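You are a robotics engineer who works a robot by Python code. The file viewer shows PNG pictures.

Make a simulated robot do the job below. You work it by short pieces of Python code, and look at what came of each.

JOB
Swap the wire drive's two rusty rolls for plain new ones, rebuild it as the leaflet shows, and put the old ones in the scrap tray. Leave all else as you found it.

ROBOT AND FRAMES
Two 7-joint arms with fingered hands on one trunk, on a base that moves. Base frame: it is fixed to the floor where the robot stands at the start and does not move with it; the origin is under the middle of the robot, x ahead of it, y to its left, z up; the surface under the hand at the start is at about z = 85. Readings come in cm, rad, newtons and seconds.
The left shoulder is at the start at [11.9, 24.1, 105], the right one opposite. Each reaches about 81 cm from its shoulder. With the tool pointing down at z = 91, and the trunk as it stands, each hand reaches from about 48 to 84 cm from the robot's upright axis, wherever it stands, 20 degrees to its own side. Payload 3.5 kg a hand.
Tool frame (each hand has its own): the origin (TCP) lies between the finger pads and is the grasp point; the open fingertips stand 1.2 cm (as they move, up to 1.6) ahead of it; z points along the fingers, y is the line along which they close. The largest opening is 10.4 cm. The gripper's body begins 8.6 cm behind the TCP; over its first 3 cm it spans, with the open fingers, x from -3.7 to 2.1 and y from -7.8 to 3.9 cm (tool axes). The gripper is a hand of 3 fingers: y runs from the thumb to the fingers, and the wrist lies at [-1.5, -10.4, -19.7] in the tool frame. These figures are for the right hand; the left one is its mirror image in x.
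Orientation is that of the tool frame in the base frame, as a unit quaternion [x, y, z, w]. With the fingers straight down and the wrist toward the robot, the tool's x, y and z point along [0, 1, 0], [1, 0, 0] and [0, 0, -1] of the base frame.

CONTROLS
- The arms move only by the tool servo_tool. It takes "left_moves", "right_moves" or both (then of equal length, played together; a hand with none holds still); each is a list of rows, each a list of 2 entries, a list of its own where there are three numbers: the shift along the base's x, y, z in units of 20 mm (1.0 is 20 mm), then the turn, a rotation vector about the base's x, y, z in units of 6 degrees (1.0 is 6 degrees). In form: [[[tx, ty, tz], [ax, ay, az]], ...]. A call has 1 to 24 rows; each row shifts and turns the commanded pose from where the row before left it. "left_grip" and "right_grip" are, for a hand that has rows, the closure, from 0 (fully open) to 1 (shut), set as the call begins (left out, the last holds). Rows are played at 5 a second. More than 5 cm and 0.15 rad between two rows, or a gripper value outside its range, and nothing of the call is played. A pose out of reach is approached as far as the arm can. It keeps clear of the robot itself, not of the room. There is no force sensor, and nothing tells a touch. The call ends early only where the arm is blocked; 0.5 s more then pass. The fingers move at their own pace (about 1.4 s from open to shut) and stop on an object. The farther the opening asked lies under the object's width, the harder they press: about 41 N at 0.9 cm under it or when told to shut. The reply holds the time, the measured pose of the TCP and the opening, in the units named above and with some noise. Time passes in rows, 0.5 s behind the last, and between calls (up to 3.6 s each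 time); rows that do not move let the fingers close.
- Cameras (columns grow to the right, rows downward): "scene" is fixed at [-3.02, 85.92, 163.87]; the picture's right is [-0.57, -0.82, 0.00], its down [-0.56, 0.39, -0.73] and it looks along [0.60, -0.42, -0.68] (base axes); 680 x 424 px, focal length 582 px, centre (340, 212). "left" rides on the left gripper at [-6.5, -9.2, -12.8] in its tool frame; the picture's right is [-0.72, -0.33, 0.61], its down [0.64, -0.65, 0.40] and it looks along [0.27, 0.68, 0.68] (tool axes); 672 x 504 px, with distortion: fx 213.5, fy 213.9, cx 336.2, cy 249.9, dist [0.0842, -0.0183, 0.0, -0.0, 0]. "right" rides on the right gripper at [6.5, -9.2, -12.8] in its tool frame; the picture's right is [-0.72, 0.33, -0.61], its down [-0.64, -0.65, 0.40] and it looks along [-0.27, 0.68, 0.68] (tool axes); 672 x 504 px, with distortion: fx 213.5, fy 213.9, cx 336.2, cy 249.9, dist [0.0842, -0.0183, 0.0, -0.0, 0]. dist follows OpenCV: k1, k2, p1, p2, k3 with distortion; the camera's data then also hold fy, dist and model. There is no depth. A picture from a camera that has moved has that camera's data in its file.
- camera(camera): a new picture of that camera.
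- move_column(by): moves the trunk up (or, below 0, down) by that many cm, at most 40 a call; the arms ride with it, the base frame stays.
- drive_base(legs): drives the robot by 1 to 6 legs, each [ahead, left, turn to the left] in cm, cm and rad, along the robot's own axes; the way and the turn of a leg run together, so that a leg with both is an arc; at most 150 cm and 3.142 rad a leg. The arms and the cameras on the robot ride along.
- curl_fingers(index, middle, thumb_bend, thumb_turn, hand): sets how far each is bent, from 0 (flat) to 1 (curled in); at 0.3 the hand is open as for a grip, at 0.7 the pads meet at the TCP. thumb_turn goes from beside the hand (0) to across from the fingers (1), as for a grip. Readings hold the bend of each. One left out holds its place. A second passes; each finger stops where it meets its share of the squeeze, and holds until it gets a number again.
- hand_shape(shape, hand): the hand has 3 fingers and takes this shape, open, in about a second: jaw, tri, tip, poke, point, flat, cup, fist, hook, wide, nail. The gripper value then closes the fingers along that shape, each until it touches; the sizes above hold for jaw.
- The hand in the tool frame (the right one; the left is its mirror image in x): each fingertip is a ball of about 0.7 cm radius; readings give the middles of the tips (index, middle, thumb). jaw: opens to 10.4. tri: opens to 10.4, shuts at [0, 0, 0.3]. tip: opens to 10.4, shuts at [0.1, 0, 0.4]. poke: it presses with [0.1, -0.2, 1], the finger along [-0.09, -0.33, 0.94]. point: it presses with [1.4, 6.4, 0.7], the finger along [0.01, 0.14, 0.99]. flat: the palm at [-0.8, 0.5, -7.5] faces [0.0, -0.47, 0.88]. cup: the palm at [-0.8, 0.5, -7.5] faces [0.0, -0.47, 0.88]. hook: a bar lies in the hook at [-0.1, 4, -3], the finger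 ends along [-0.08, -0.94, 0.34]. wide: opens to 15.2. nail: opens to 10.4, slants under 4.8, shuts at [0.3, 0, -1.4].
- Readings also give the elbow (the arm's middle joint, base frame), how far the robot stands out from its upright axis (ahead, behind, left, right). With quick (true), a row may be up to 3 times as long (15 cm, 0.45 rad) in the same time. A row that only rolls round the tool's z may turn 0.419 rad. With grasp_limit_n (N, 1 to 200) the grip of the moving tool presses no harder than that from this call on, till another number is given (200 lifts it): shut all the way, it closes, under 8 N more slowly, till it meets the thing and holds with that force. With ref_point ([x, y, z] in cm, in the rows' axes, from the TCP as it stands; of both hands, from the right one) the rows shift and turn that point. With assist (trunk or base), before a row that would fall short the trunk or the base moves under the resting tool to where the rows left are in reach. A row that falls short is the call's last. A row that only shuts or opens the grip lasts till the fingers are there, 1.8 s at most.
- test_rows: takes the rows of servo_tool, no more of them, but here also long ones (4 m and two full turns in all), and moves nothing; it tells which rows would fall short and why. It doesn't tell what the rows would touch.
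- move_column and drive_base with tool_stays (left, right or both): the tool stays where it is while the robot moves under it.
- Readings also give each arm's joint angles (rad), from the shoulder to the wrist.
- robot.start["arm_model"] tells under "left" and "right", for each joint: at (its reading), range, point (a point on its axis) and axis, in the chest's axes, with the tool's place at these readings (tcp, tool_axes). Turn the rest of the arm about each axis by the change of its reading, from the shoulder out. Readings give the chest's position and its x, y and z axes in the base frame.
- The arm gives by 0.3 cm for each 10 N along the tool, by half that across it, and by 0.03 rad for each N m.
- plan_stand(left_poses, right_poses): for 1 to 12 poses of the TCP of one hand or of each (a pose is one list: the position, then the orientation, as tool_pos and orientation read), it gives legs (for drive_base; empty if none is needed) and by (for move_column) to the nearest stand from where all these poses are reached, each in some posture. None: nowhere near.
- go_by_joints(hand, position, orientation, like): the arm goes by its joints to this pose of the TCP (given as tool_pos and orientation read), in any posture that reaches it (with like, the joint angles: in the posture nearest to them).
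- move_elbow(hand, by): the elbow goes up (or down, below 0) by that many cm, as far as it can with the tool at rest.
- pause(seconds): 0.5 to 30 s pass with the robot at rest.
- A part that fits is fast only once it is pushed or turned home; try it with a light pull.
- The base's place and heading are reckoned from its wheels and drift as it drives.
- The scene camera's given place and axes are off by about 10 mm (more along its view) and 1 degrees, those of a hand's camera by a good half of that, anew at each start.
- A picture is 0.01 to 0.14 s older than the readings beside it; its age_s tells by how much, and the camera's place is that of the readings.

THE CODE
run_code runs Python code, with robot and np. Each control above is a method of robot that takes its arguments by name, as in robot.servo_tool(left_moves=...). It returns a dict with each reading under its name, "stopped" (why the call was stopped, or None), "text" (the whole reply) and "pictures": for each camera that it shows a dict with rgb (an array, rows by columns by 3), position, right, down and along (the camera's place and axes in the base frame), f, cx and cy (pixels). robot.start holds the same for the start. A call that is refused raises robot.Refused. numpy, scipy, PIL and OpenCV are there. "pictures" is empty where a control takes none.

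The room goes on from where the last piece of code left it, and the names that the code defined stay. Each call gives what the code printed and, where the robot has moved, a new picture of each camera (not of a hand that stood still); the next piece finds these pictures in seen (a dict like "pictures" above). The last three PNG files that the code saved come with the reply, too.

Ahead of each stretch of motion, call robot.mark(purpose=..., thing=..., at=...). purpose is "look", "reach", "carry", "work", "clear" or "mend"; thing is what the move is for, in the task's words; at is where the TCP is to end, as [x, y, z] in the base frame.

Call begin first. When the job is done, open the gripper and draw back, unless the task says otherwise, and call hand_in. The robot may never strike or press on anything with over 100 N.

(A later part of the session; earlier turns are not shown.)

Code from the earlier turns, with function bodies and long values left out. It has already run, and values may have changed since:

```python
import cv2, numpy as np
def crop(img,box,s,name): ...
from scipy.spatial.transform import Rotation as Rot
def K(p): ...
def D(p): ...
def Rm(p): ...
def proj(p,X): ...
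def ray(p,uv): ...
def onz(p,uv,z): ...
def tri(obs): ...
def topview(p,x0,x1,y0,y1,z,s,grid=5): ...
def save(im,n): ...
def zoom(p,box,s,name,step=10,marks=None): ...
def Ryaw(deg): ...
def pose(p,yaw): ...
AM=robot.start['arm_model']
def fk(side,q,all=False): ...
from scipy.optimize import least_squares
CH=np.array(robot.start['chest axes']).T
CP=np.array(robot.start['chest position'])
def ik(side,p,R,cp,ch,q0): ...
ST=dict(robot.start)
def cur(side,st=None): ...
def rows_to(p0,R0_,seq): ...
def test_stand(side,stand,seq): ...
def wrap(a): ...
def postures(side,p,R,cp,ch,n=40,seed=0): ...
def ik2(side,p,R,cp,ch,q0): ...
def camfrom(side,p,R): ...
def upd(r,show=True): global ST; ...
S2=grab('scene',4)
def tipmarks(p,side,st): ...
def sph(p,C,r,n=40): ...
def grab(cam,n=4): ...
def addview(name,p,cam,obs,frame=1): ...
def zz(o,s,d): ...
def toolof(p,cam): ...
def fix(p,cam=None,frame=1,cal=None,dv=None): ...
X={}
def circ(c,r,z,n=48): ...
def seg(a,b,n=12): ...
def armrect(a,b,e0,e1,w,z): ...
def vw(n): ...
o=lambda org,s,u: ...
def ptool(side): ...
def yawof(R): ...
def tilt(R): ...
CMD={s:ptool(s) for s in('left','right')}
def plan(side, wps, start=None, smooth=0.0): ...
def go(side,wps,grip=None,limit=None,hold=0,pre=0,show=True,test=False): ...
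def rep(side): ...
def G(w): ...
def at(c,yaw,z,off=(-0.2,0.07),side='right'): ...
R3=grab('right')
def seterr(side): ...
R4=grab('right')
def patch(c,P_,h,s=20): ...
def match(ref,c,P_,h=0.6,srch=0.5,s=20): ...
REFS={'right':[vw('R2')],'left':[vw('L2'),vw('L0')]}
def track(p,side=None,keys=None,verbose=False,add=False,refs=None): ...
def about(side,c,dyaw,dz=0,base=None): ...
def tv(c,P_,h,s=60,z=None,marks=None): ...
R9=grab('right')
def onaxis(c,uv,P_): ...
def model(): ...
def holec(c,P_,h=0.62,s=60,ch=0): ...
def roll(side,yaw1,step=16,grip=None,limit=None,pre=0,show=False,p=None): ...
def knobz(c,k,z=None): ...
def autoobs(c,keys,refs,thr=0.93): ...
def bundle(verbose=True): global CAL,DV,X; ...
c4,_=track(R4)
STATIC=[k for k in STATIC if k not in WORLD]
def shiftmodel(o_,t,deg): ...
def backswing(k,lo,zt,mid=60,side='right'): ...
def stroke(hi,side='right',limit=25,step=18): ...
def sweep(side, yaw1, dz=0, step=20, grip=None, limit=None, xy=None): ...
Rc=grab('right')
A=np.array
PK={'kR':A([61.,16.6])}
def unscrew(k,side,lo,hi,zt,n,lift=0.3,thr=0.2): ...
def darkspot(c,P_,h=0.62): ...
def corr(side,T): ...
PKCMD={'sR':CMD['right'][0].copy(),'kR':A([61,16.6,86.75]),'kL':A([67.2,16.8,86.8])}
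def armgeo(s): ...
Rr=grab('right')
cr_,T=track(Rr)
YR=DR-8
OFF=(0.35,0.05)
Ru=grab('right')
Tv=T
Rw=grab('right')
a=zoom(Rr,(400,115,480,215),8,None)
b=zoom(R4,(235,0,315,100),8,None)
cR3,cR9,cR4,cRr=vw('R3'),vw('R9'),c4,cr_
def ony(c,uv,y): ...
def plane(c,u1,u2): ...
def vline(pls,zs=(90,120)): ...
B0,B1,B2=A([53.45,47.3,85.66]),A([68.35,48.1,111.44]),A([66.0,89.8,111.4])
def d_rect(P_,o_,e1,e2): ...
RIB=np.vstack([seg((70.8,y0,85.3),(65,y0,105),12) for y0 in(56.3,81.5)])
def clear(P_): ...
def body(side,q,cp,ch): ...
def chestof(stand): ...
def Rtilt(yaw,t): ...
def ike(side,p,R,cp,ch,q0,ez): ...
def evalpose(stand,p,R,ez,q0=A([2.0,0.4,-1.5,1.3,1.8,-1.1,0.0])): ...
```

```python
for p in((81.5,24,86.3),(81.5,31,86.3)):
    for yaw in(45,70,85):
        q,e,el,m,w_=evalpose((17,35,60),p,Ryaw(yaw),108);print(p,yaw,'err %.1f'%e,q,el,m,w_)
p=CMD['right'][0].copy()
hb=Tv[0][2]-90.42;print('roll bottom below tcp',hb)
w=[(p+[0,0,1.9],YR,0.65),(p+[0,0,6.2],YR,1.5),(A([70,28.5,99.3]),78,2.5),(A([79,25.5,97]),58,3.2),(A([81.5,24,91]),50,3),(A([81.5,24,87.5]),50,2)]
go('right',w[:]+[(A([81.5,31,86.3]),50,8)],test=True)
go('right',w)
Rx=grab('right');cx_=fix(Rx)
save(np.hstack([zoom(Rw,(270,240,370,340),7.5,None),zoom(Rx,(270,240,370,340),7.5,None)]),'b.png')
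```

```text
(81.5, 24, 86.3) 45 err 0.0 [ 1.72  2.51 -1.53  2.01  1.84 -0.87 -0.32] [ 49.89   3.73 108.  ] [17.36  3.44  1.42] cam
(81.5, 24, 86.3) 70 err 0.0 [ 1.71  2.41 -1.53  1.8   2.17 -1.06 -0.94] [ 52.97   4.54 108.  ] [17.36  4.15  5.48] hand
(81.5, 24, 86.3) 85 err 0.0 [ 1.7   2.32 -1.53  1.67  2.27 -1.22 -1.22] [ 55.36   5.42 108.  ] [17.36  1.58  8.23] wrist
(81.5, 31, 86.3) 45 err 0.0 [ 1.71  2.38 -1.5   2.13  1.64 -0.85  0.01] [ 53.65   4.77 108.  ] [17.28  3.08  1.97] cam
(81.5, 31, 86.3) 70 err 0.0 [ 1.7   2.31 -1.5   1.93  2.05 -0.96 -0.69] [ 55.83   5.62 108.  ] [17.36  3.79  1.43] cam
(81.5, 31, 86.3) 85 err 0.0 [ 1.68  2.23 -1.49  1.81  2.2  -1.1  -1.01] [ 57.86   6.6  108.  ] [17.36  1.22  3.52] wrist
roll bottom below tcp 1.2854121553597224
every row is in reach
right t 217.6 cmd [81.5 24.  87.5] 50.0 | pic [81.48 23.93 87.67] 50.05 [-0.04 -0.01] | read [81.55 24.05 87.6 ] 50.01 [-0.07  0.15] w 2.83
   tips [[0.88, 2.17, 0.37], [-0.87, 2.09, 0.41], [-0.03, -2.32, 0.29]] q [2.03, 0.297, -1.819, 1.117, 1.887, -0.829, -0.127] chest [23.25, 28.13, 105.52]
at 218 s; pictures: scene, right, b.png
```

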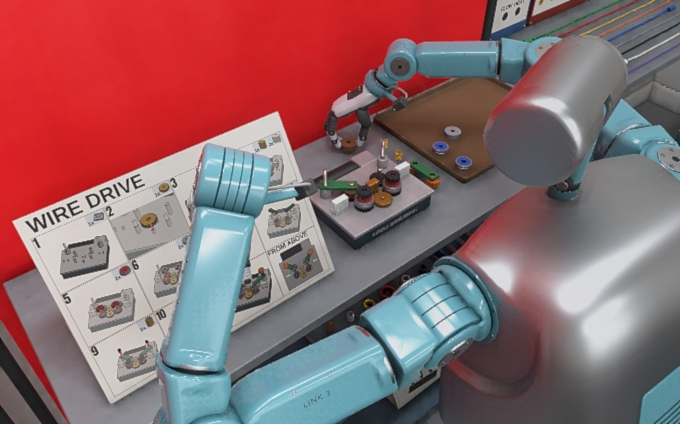

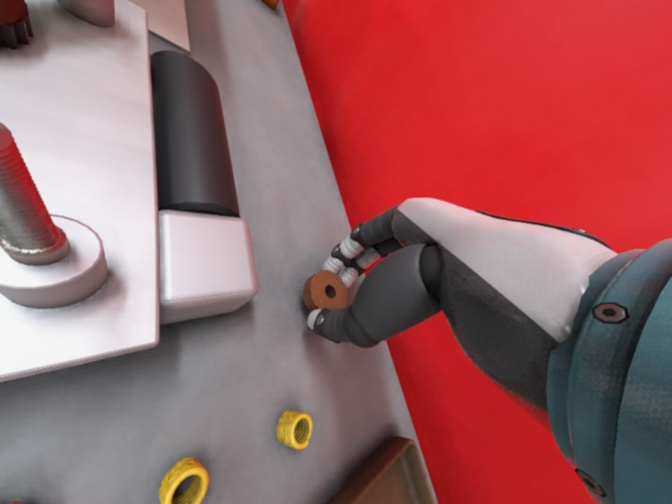

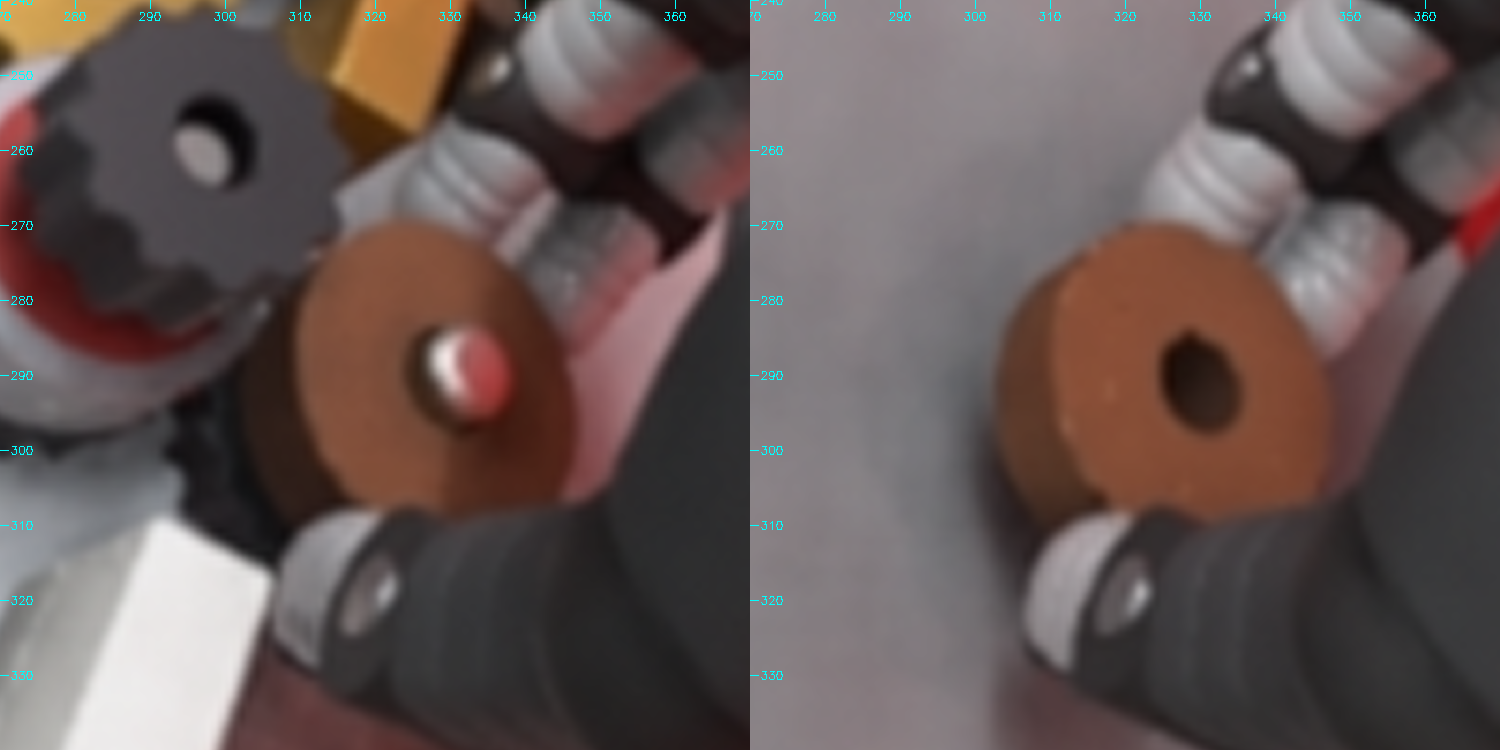

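```python
go('right',[(A([81.5,24,86.22]),50,0.65)],show=False);PKCMD['oR']=CMD['right'][0].copy()
robot.mark(purpose='clear',thing='right rusty roll',at=[81.5,24,91])
go('right',[],grip=G(4.6),hold=1,show=False)
Ry=grab('right');cy_=fix(Ry);PK['oR']=darkspot(cy_,(81.3,24.2,86.33),0.7);print(PK['oR'])
robot.mark(purpose='reach',thing='new plain roll',at=[float(a) for a in at(X['n1'],50,86.7,OFF)])
go('right',[(A([81.5,24,89.5]),50,1.7),(A([80.5,19,93]),50,3),(A([74,4,93]),50,4),(at(X['n1'],50,89.3,OFF),50,2)])
Rz_=grab('right');cz=fix(Rz_);T=toolof(Rz_,'right')
n1=darkspot(cz,X['n1'],0.7);print(n1,'in tool',T[1].T@(n1-T[0]))
zoom(Rz_,(270,250,370,350),10,'a.png',marks=proj(cz,np.vstack([circ(n1,1.8,86.72),circ(n1,1.8,85.5),circ(n1,0.47,86.72,20)])));
```

```text
[81.15 24.26 86.33]
right t 222.9 cmd [72.23  0.91 89.3 ] 50.0 | pic [72.    0.81 89.56] 50.04 [-0.11  0.09] | read [72.21  0.96 89.51] 50.01 [-0.03  0.25] w 4.5
   tips [[0.9, 2.99, 0.34], [-0.8, 3.03, 0.36], [0.0, -3.08, 0.2]] q [2.136, 1.047, -1.82, 1.653, 1.93, -0.942, -0.367] chest [23.18, 28.01, 105.51]
code32:4: RuntimeWarning: divide by zero encountered in divide
  bg=np.median(a[(rr>h*0.85)&(rr<h)]);lo=np.percentile(a[rr<h*0.6],60);w=np.clip((bg-a)/(bg-lo),0,1);w=np.clip((w-0.25)/0.5,0,1)*(rr<h)
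code32:4: RuntimeWarning: invalid value encountered in divide
  bg=np.median(a[(rr>h*0.85)&(rr<h)]);lo=np.percentile(a[rr<h*0.6],60);w=np.clip((bg-a)/(bg-lo),0,1);w=np.clip((w-0.25)/0.5,0,1)*(rr<h)
[  nan   nan 86.72] in tool [nan nan nan]
at 223 s; pictures: scene, right, a.png
```

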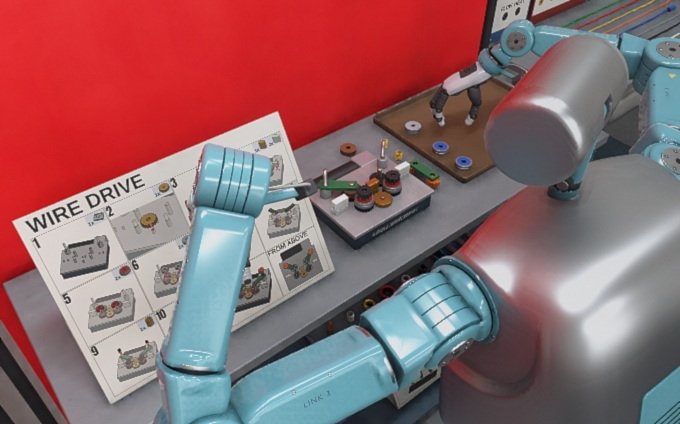

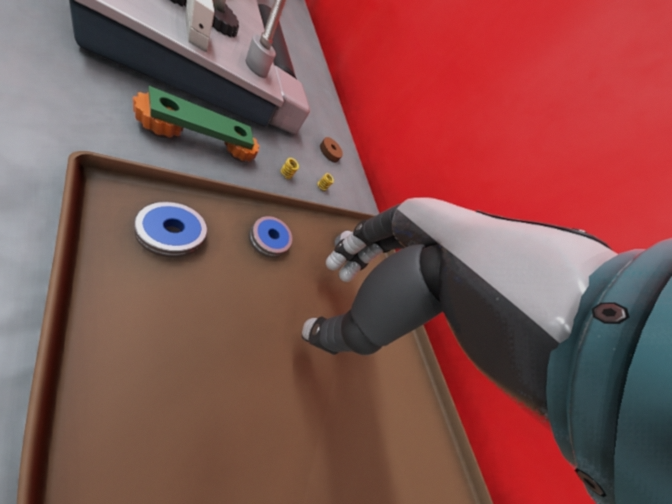

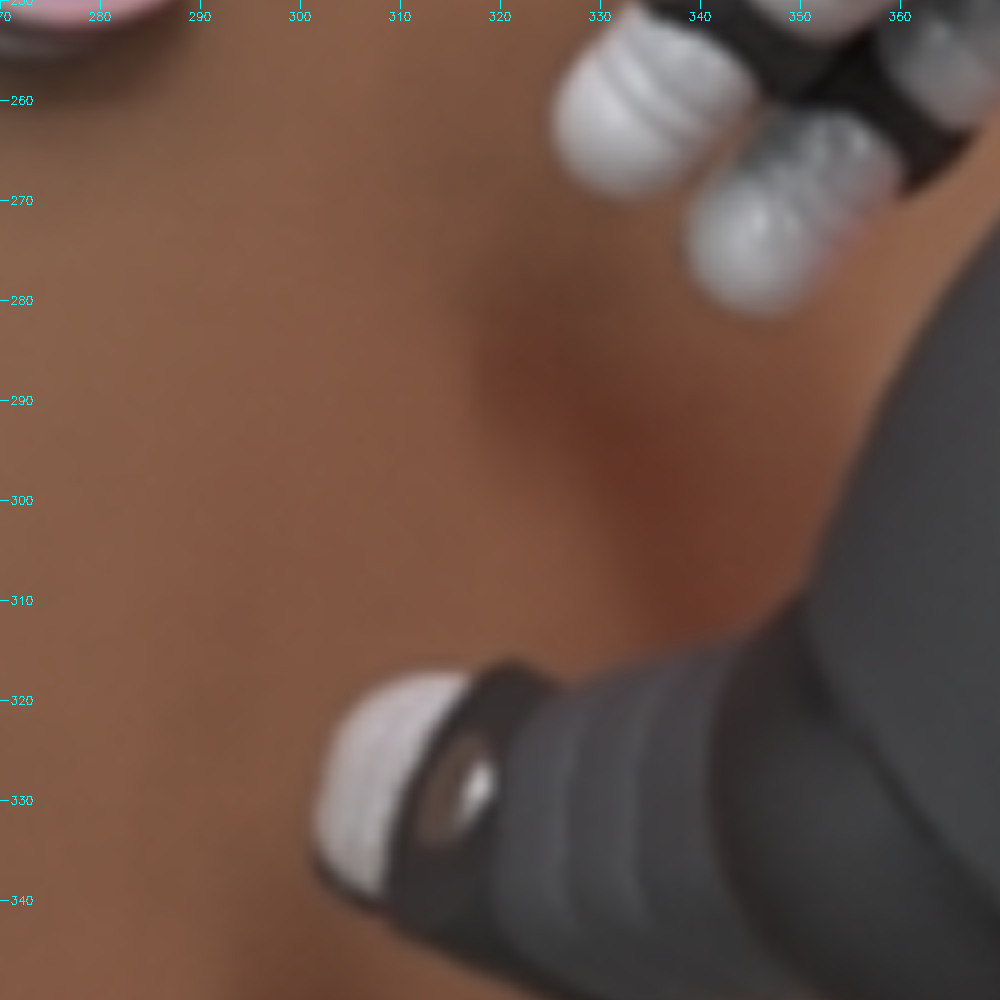

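```python
Sz=grab('scene',6);cs=fix(Sz)
zoom(Sz,(330,90,490,210),8,'a.png')
zoom(Rz_,(300,190,420,310),8,'b.png')
n1=darkspot(cs,onz(cs,(412.5,126),86.72),0.8);print(n1,proj(cs,n1),proj(cz,n1))
for k in('bl1','bl2'): m=match(fix(S2),cs,X[k],h=1.0,srch=0.9);print(k,m[0]-X[k],m[1])
for k in('FL','FR','g','bL','bR','pL'):
    m=match(REFS['scene'][0],cs,X[k],h=0.9,srch=0.9);print(k,None if m is None else (m[0]-X[k],round(float(m[1]),2)))
print(ST['right_elbow'])
```

```text
[78.88  7.24 86.72] [[412.73 125.08]] [[350.36 243.54]]
bl1 [0.   0.01 0.  ] 0.9916391
bl2 [ 0.   -0.01  0.  ] 0.99455017
FL (array([0.  , 0.06, 0.  ]), 1.0)
FR (array([0.01, 0.07, 0.  ]), 0.9)
g (array([0.09, 0.01, 0.  ]), 0.92)
bL (array([0.05, 0.06, 0.  ]), 0.96)
bR (array([0.03, 0.07, 0.  ]), 0.93)
pL (array([0.02, 0.05, 0.  ]), 0.98)
[41.54, -21.01, 108.93]
at 223 s; pictures: a.png, b.png
```

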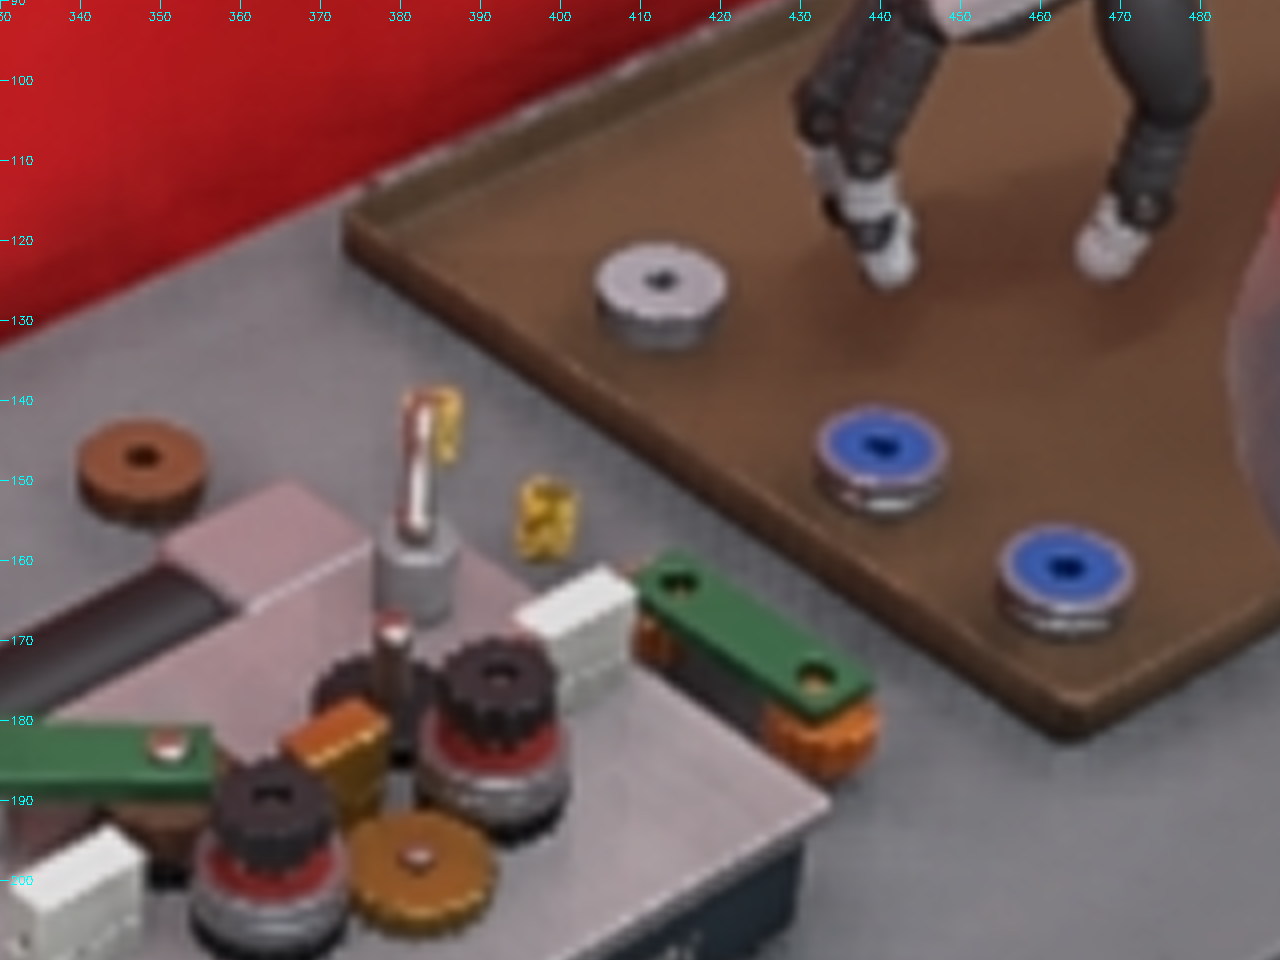

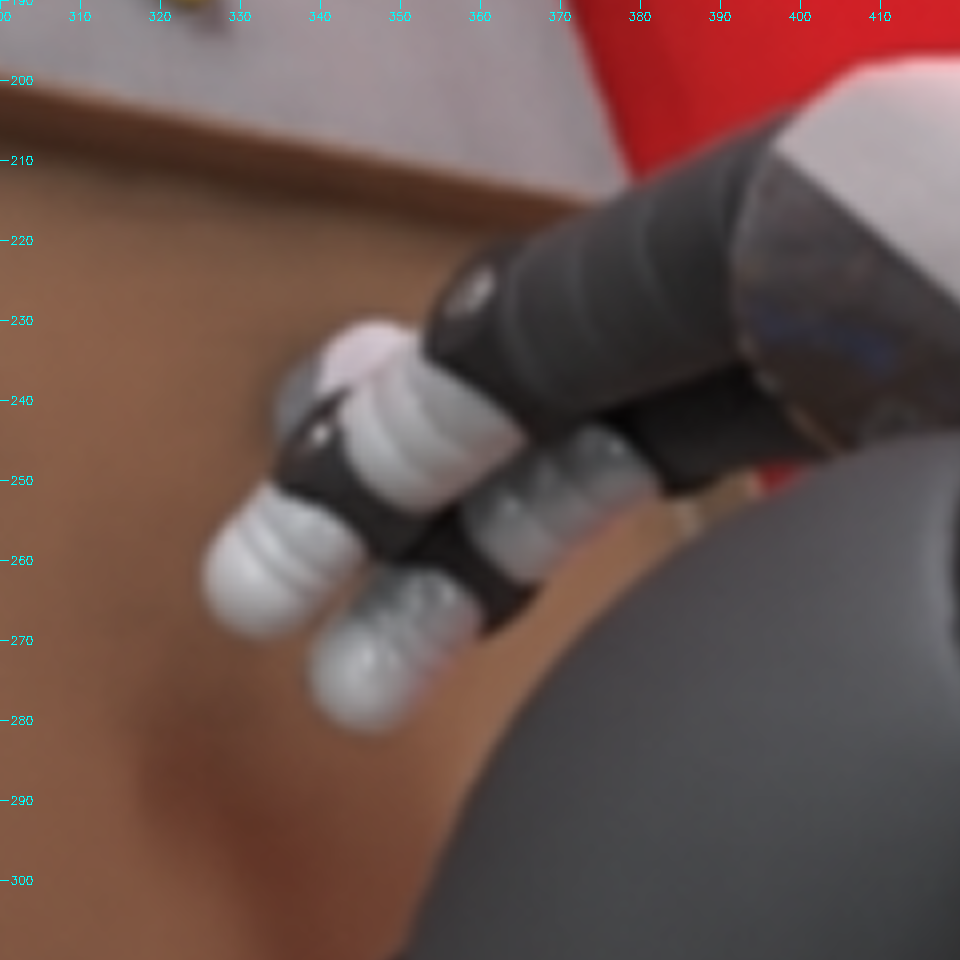

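```python
X['n1']=n1.copy()
robot.mark(purpose='reach',thing='new plain roll',at=[float(a) for a in at(n1,42,86.7,OFF)])
go('right',[(at(n1,42,89.2,OFF),42,2.2)])
Rz_=grab('right');cz=fix(Rz_);T=toolof(Rz_,'right')
n1=darkspot(cz,X['n1'],0.75);print(n1,'in tool',T[1].T@(n1-T[0]))
zoom(Rz_,(270,250,370,350),10,'a.png',marks=proj(cz,np.vstack([circ(n1,1.8,86.72),circ(n1,1.8,85.5),circ(n1,0.47,86.72,20)])));
```

```text
right t 224.7 cmd [79.08  6.95 89.2 ] 42.0 | pic [79.09  6.93 89.19] 41.81 [0.3  0.03] | read [79.06  6.93 89.13] 41.84 [ 0.21 -0.09] w 4.5
   tips [[0.9, 2.99, 0.34], [-0.8, 3.03, 0.36], [0.0, -3.08, 0.2]] q [2.103, 0.756, -1.845, 1.415, 1.852, -0.857, -0.147] chest [23.03, 27.98, 105.58]
[79.23  7.38 86.72] in tool [0.25 0.39 2.47]
at 225 s; pictures: scene, right, a.png
```

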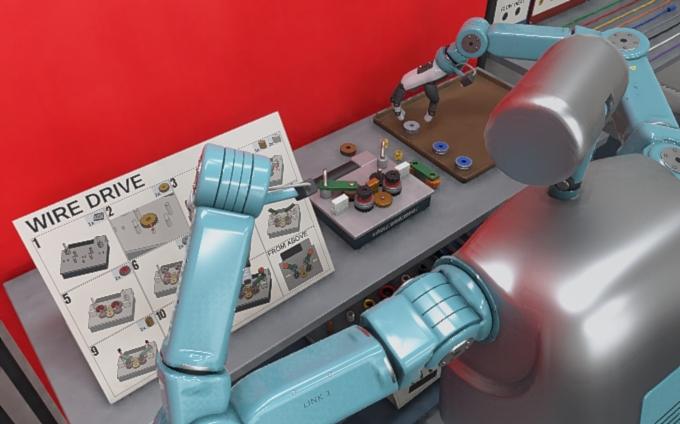

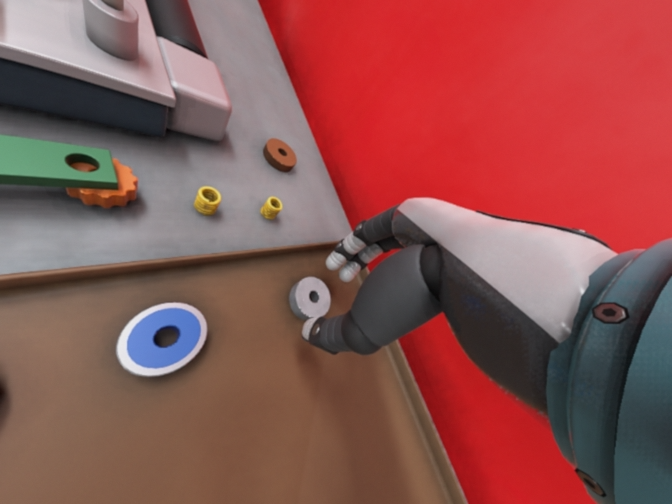

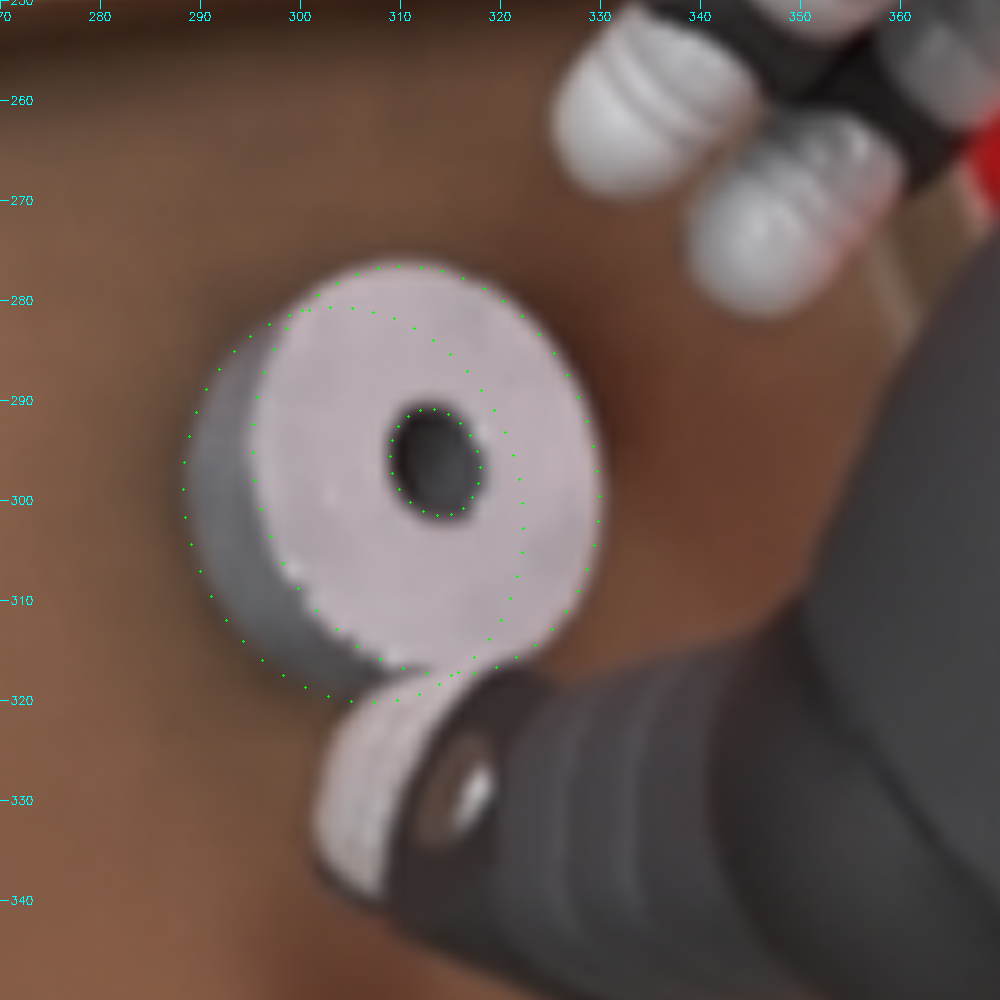

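```python
S=grab('scene',4);Rr=grab('right',4)
save(S['rgb'],'s.png') if False else None
from PIL import Image
Image.fromarray(np.clip(S['rgb'],0,255).astype(np.uint8)).resize((1360,848),Image.BICUBIC).save('s.png')
Image.fromarray(np.clip(Rr['rgb'],0,255).astype(np.uint8)).resize((1344,1008),Image.BICUBIC).save('r.png')
print(STATIC, {k:len(v) for k,v in REFS.items()}, OFF if 'OFF' in globals() else None)
rep('right')
```

```text
['FL', 'FR', 'BR', 'g', 'bL', 'bR', 'gLb', 'gLf', 'gRb', 'gRf', 'wLib', 'wLif', 'wLob', 'wLof', 'wRib', 'wRif', 'wRob', 'wRof'] {'right': 12, 'left': 2, 'scene': 1} (0.35, 0.05)
right t 224.7 cmd [79.08  6.95 89.2 ] 42.0 | pic [79.09  6.93 89.19] 41.81 [0.3  0.03] | read [79.06  6.93 89.13] 41.84 [ 0.21 -0.09] w 4.5
   tips [[0.9, 2.99, 0.34], [-0.8, 3.03, 0.36], [0.0, -3.08, 0.2]] q [2.103, 0.756, -1.845, 1.415, 1.852, -0.857, -0.147] chest [23.03, 27.98, 105.58]
at 225 s; pictures: s.png, r.png
```

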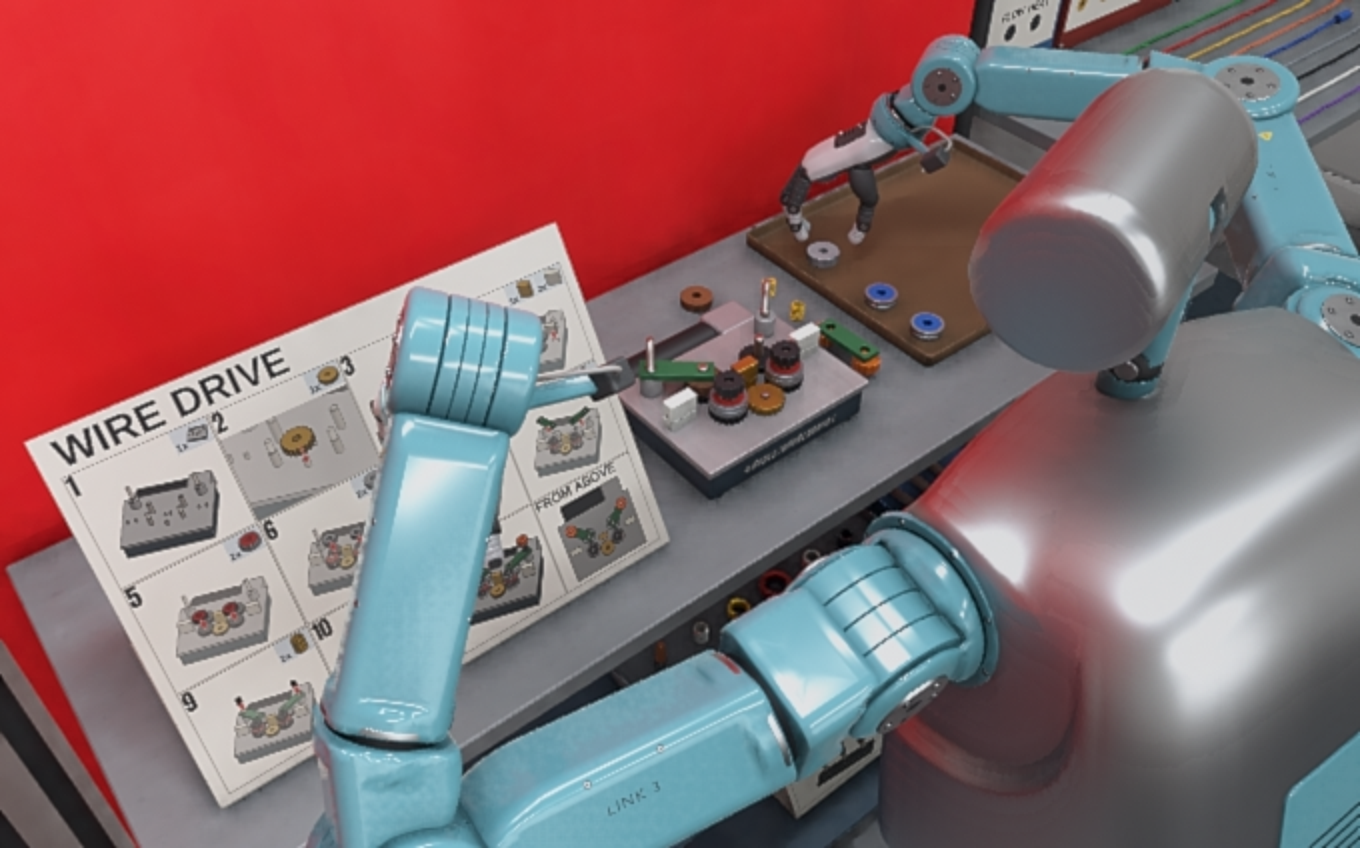

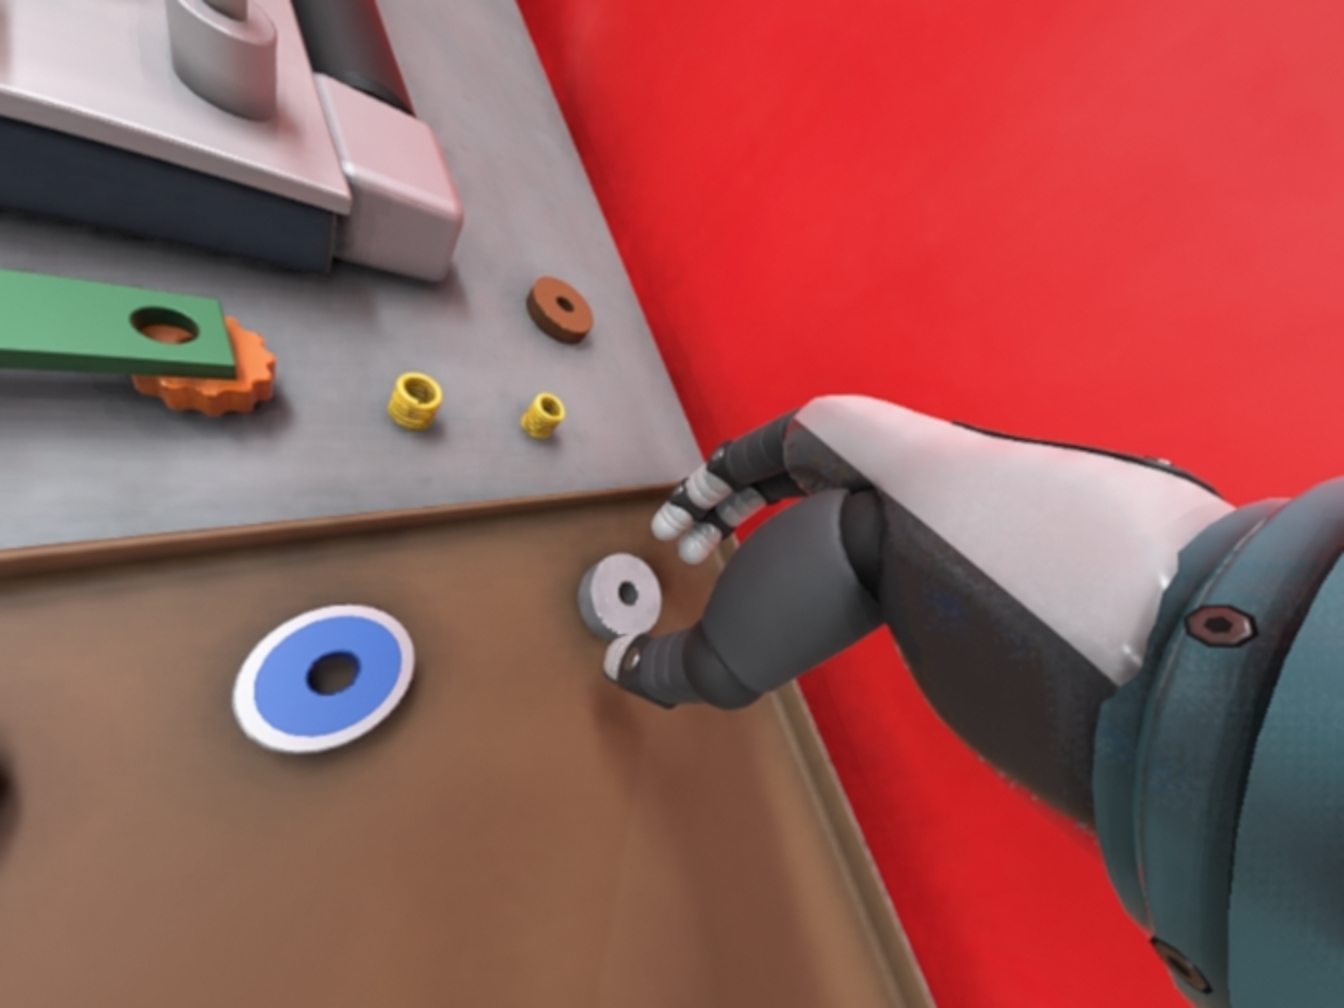

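```python
Rr=grab('right',5);c=fix(Rr);P_,R=toolof(Rr,'right')
Q=darkspot(c,n1);print(Q,'tool frame',R.T@(Q-P_),P_)
zoom(Rr,(270,240,380,360),8,'z.png',marks=np.vstack([proj(c,circ(Q,1.8,86.72)),proj(c,circ(Q,0.5,86.72,16)),proj(c,circ(Q,1.8,85.5))]));
zoom(Rx,(270,230,380,350),8,'z2.png');
```

```text
[79.23  7.38 86.72] tool frame [0.26 0.39 2.47] [79.09  6.93 89.19]
at 225 s; pictures: z.png, z2.png
```

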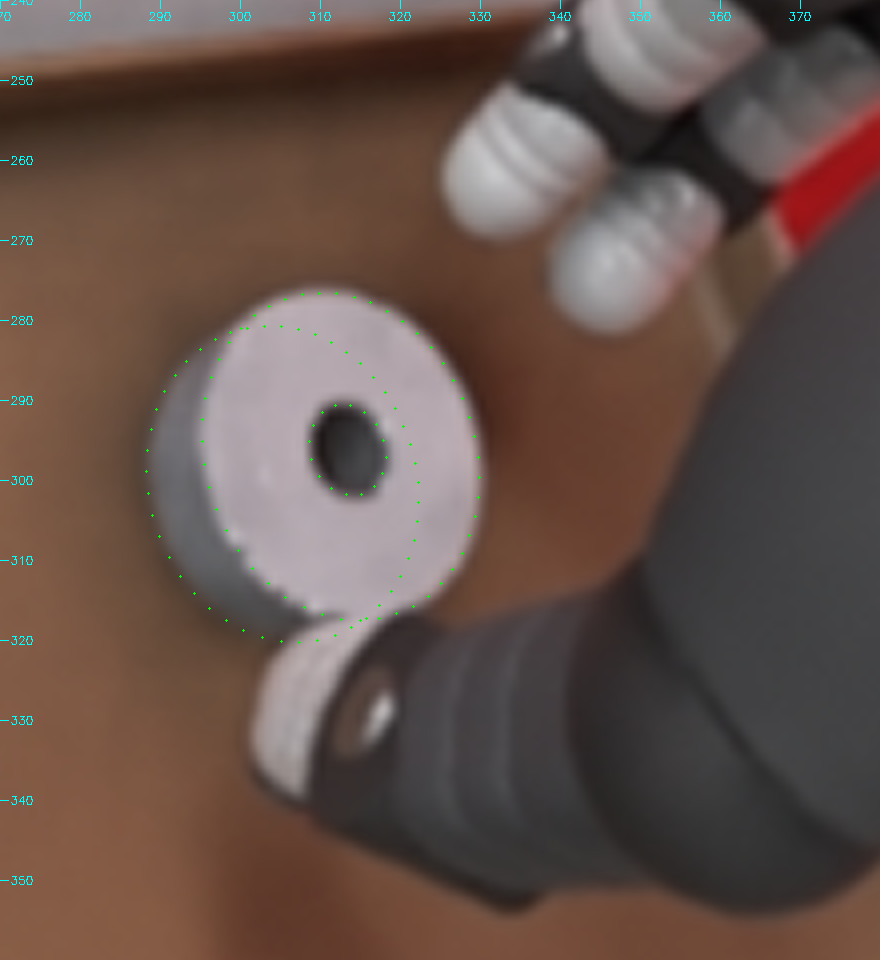

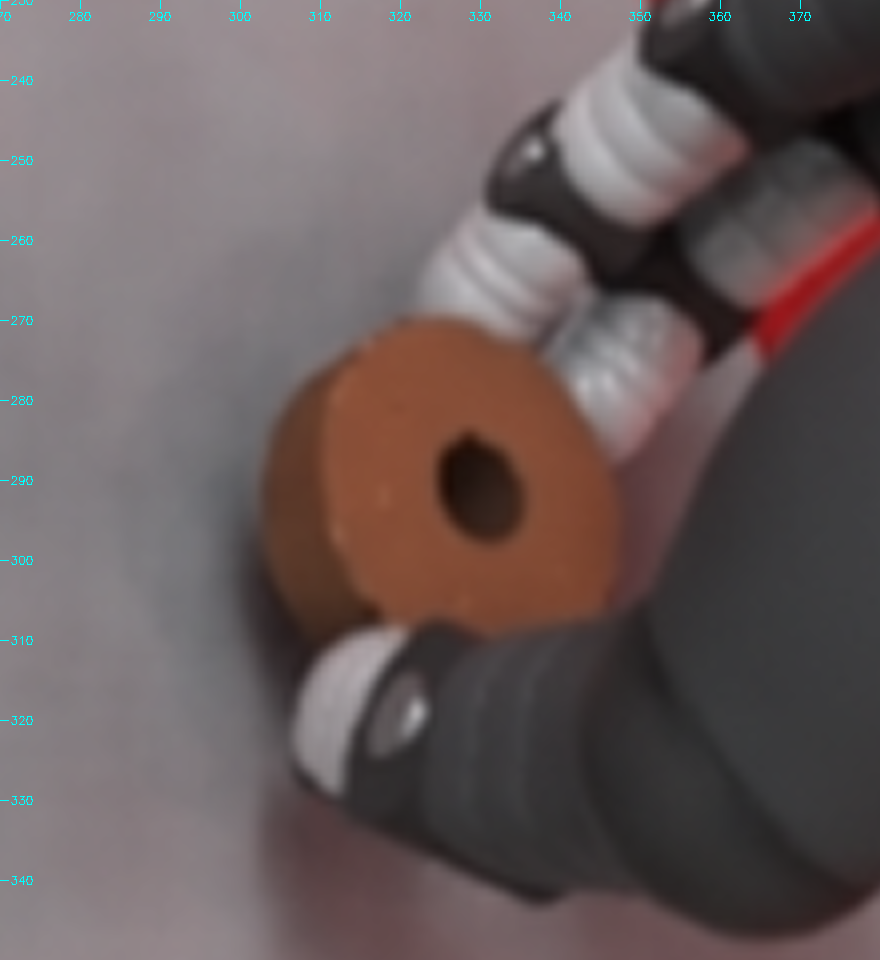

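```python
p=at(Q,42,86.68,off=OFF);print(p)
robot.mark(purpose='reach',thing='first plain new roll',at=p.tolist())
go('right',[(p+[0,0,1.4],42,1.2),(p,42,0.8)],show=False)
go('right',[],grip=1.0,limit=8,hold=2)
Rg=grab('right',4);c=fix(Rg);P_,R=toolof(Rg,'right');Q2=darkspot(c,Q);print(Q2,R.T@(Q2-P_))
zoom(Rg,(270,230,380,350),8,'z.png',marks=np.vstack([proj(c,circ(Q2,1.8,86.72)),proj(c,circ(Q2,0.5,86.72,16))]));
```

```text
[79.42  7.09 86.68]
right t 227.3 cmd [79.42  7.09 86.68] 42.0 | pic [79.49  7.08 86.73] 41.86 [ 0.32 -0.11] | read [79.43  7.16 86.71] 41.99 [ 0.36 -0.04] w 2.99
   tips [[0.93, 2.18, 0.37], [-0.89, 2.1, 0.31], [-0.01, -2.33, 0.42]] q [2.072, 0.744, -1.88, 1.408, 1.848, -0.796, -0.155] chest [23.07, 28.0, 105.53]
[79.35  7.34 86.72] [0.29 0.08 0.01]
at 227 s; pictures: scene, right, z.png
```

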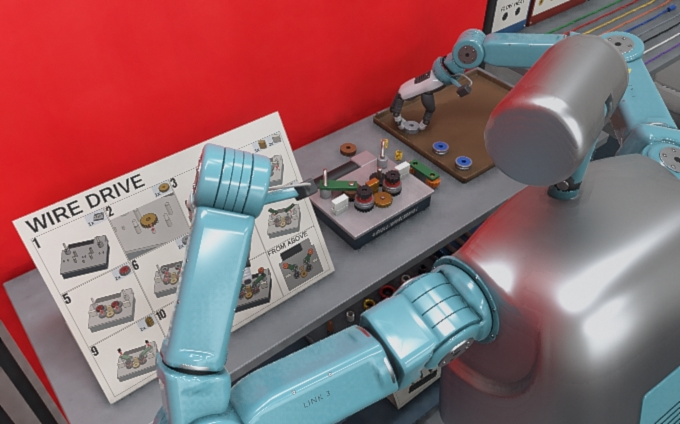

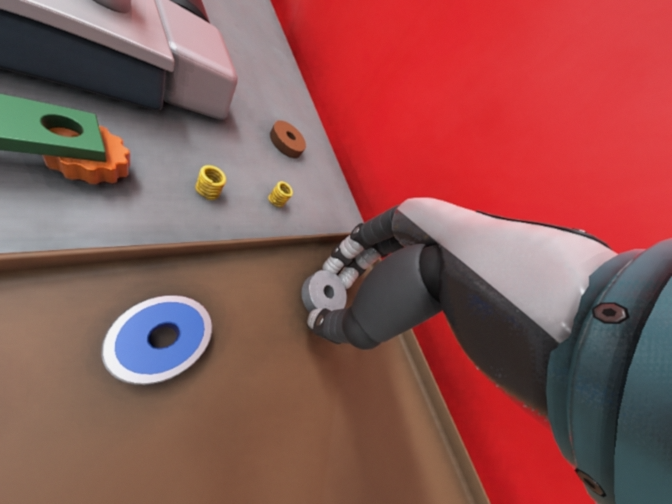

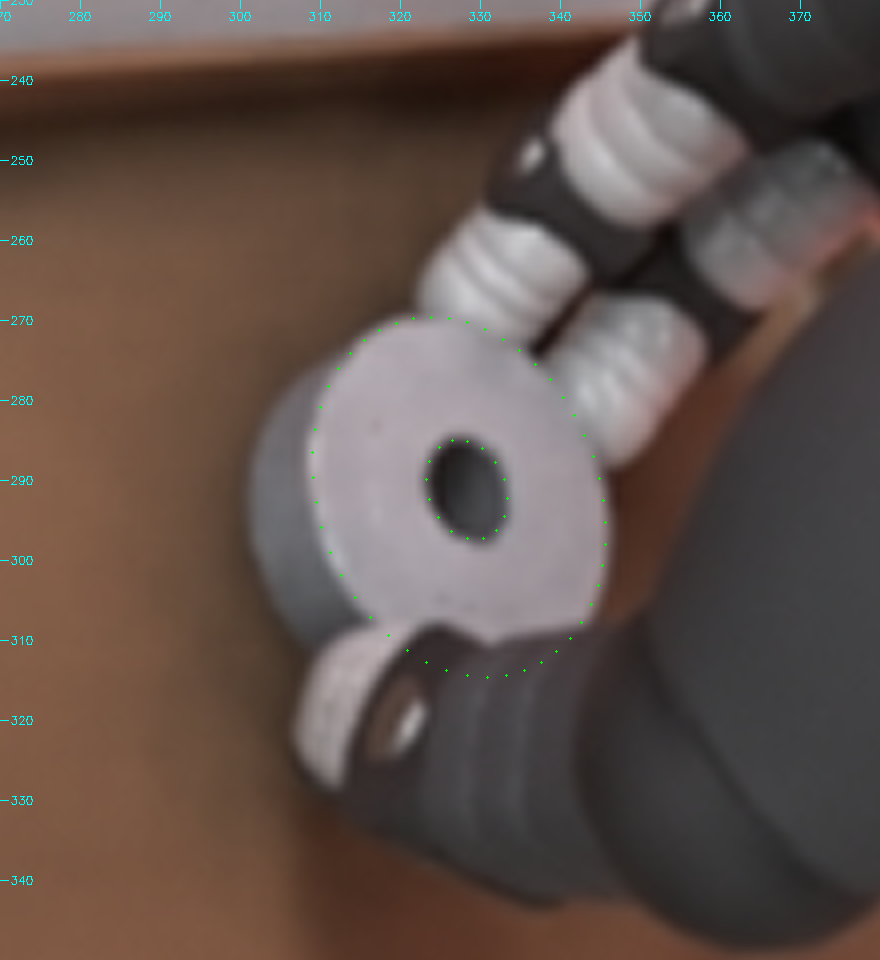

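```python
print(YR)
offn=(0.29,0.08)
p1=at(X['pR'],YR,96.3,off=offn);print(p1)
robot.mark(purpose='carry',thing='first plain new roll to the right pin',at=at(X['pR'],YR,91.65,off=offn).tolist())
p0=CMD['right'][0]
go('right',[(p0+[0,0,1.0],42,1.0),(p0+[-0.6,0.8,5.5],46,2.5),((75.5,12.5,97.5),56,3.2),((70.5,20,99.8),70,3.2),(p1+[0.6,-1.2,3.0],83,3),(p1+[0,0,1.2],YR,2),(p1,YR,1.2)],hold=1)
Ra=grab('right',5);c,T=track(Ra,verbose=True)
def inhand(p,z=0.0,guess=(0.29,0.08),side='right',h=0.62):
    c=fix(p);P_,R=toolof(p,side)
    # put the camera in an upright tool-centred frame
    F=np.diag([1,-1,-1.]);q=dict(c);q['position']=F@R.T@(c['position']-P_)
    for k in('right','down','along'): q[k]=F@R.T@c[k]
    Q=darkspot(q,(guess[0],-guess[1],-z),h);return F@Q,q
o,q=inhand(Ra,0.0);print('in hand',o, proj(q,np.diag([1,-1,-1.])@o))
zoom(Ra,(240,210,380,350),7,'z.png',marks=np.vstack([proj(c,circ(X['pR'],0.36,92.7,16)),proj(c,circ(X['pR'],0.45,90.4,16)),proj(q,circ((o[0],-o[1]),1.8,0))]));
```

```text
85.67755597794203
[65.15 28.39 96.3 ]
right t 231.0 cmd [65.15 28.39 96.3 ] 85.7 | pic [65.03 28.21 96.26] 85.57 [0.08 0.08] | read [65.04 28.39 96.24] 85.53 [ 0.11 -0.  ] w 2.81
   tips [[0.94, 2.06, 0.48], [-0.71, 1.99, 0.33], [-0.03, -2.43, 0.32]] q [2.176, 0.435, -1.653, 1.602, 2.103, -1.012, -0.403] chest [23.24, 28.07, 105.57]
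  track n=18 med 0.12 px | true tool [65.14 28.25 96.34] yaw 85.52 [0.21 0.13] dv [0.11 0.05 0.08]
{'FL': (0.99, [0.1, 0.0]), 'FR': (1.0, [0.1, 0.0]), 'BR': (0.98, [0.1, -0.1]), 'g': (0.99, [0.1, -0.0]), 'bL': (0.99, [-0.1, -0.1]), 'bR': (0.99, [0.0, -0.2]), 'gLb': (1.0, [0.0, -0.0]), 'gLf': (0.99, [-0.1, -0.1]), 'gRb': (1.0, [0.1, -0.0]), 'gRf': (0.99, [0.1, -0.0]), 'wLib': (0.99, [0.1, -0.1]), 'wLif': (0.99, [-0.1, -0.0]), 'wLob': (1.0, [-0.2, 0.0]), 'wLof': (1.0, [0.1, 0.2]), 'wRib': (0.99, [-0.1, 0.5]), 'wRif': (0.99, [-0.1, -0.1]), 'wRob': (0.98, [-0.1, 0.2]), 'wRof': (0.99, [-0.1, 0.0])}
in hand [0.26 0.02 0.  ] [[328.47 291.83]]
at 231 s; pictures: scene, right, z.png
```

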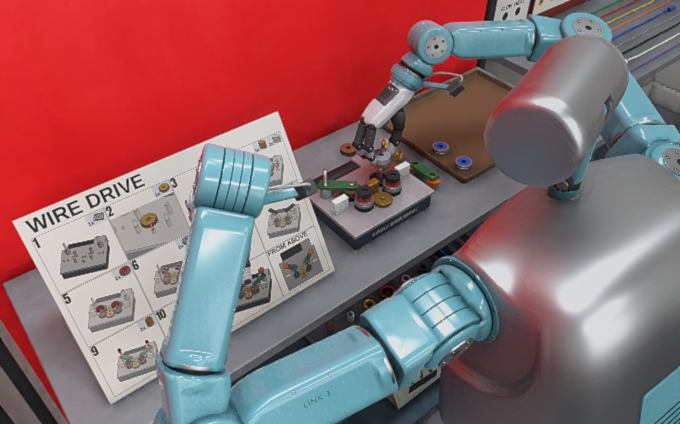

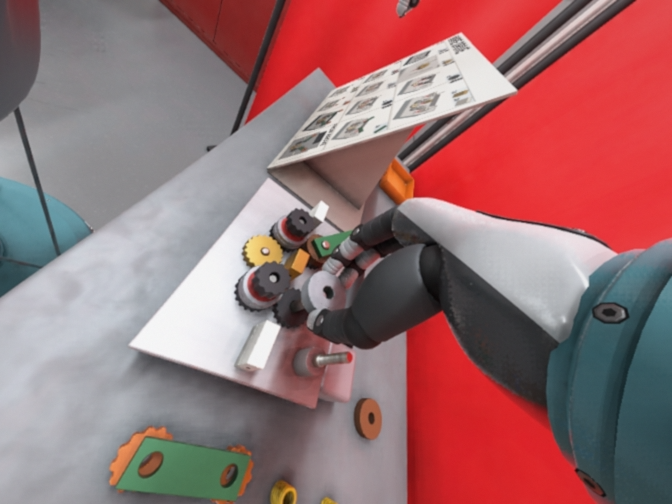

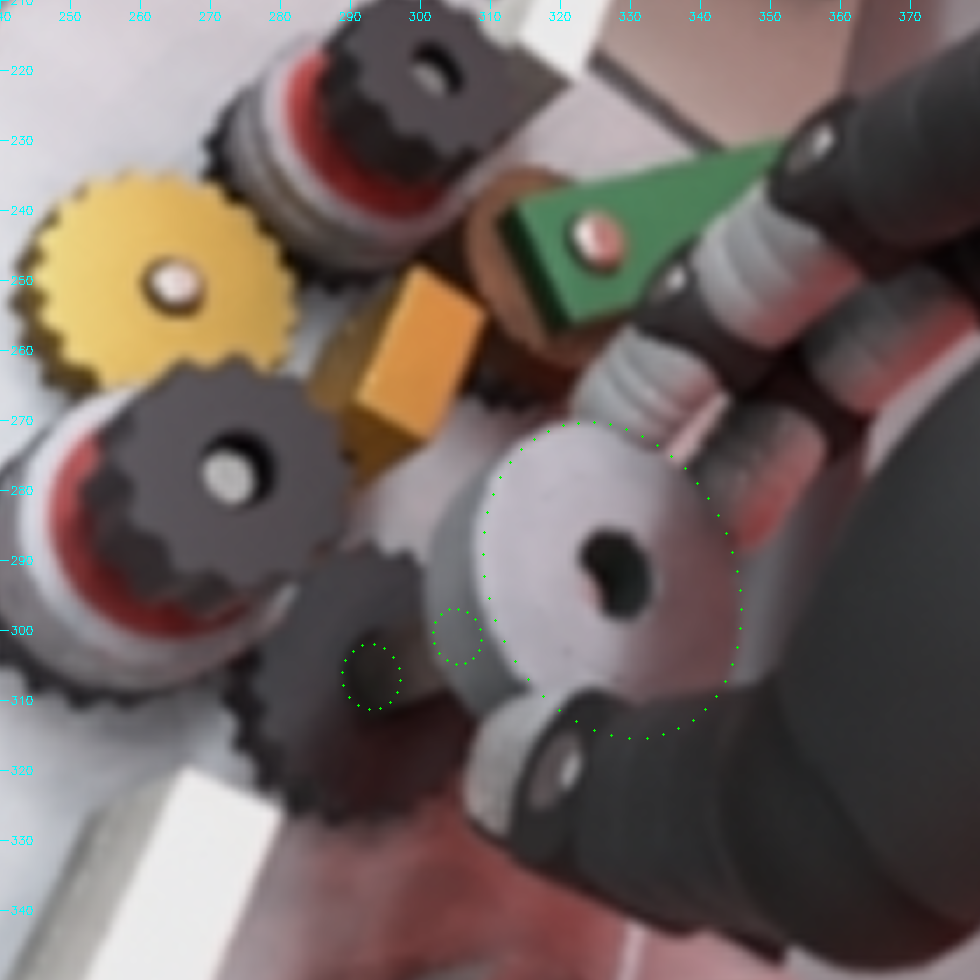

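```python
Fm=np.diag([1,-1,-1.])
def toolcam(p,side='right'):
    c=fix(p);P_,R=toolof(p,side);q=dict(c);q['position']=Fm@R.T@(c['position']-P_)
    for k in('right','down','along'): q[k]=Fm@R.T@c[k]
    return q
def edgefit(q,C,r,angs,w=0.22,sign=None):
    # radial edge search on the plane z=C[2]; returns edge points
    g=cv2.GaussianBlur(q['rgb'].astype(np.float32),(0,0),0.5);out=[]
    rs=np.arange(r-w,r+w,0.01)
    for a in np.radians(angs):
        P3=np.stack([C[0]+rs*np.cos(a),C[1]+rs*np.sin(a),np.full(len(rs),C[2])],1);uv=proj(q,P3).astype(np.float32)
        v=cv2.remap(g,uv[None,:,0],uv[None,:,1],cv2.INTER_CUBIC)[0];d=np.linalg.norm(np.gradient(cv2.GaussianBlur(v,(1,0),sigmaX=0.01,sigmaY=3),axis=0),axis=1)
        i=d.argmax()
        if 2<i<len(rs)-3: out.append((*P3[i],d[i]))
    return np.array(out)
def circfit(E,r=None,c0=None):
    c0=E[:,:2].mean(0) if c0 is None else np.array(c0[:2])
    f=lambda x:(np.hypot(E[:,0]-x[0],E[:,1]-x[1])-(r if r else x[2]))*np.sqrt(E[:,3]/E[:,3].max())
    s=least_squares(f,np.r_[c0,1.0],loss='soft_l1',f_scale=0.015);return s.x,np.median(abs(s.fun))
ims=[]
for p in(Rx,Rg,Ra):
    q=toolcam(p);C=np.array([0.25,-0.05,0.0])
    if p is Rx: C[0]=0.12
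    Eh=edgefit(q,C,0.5,np.arange(0,360,10));Eo=edgefit(q,C,1.8,np.r_[np.arange(-130,60,5)])
    print(circfit(Eh),circfit(Eo,c0=C),circfit(Eo,1.8,C))
    ims.append(zoom(p,(295,260,355,325),8,None,marks=proj(q,np.vstack([Eh,Eo])[:,:3])))
save(np.hstack(ims),'z.png')
```

```text
(array([ 0.16, -0.16,  0.53]), np.float64(0.008093326026462393)) (array([ 0.2 , -0.13,  1.82]), np.float64(0.010142021705746167)) (array([ 0.22, -0.15,  1.  ]), np.float64(0.011384110668145715))
(array([ 0.28, -0.07,  0.52]), np.float64(0.010075910898627907)) (array([ 0.29, -0.05,  1.83]), np.float64(0.012637593373511929)) (array([ 0.33, -0.06,  1.  ]), np.float64(0.013264567571394853))
(array([0.3 , 0.01, 0.5 ]), np.float64(0.010636518563099292)) (array([0.32, 0.04, 1.82]), np.float64(0.00932523800707407)) (array([0.35, 0.04, 1.  ]), np.float64(0.007746691107755417))
at 231 s; pictures: z.png
```

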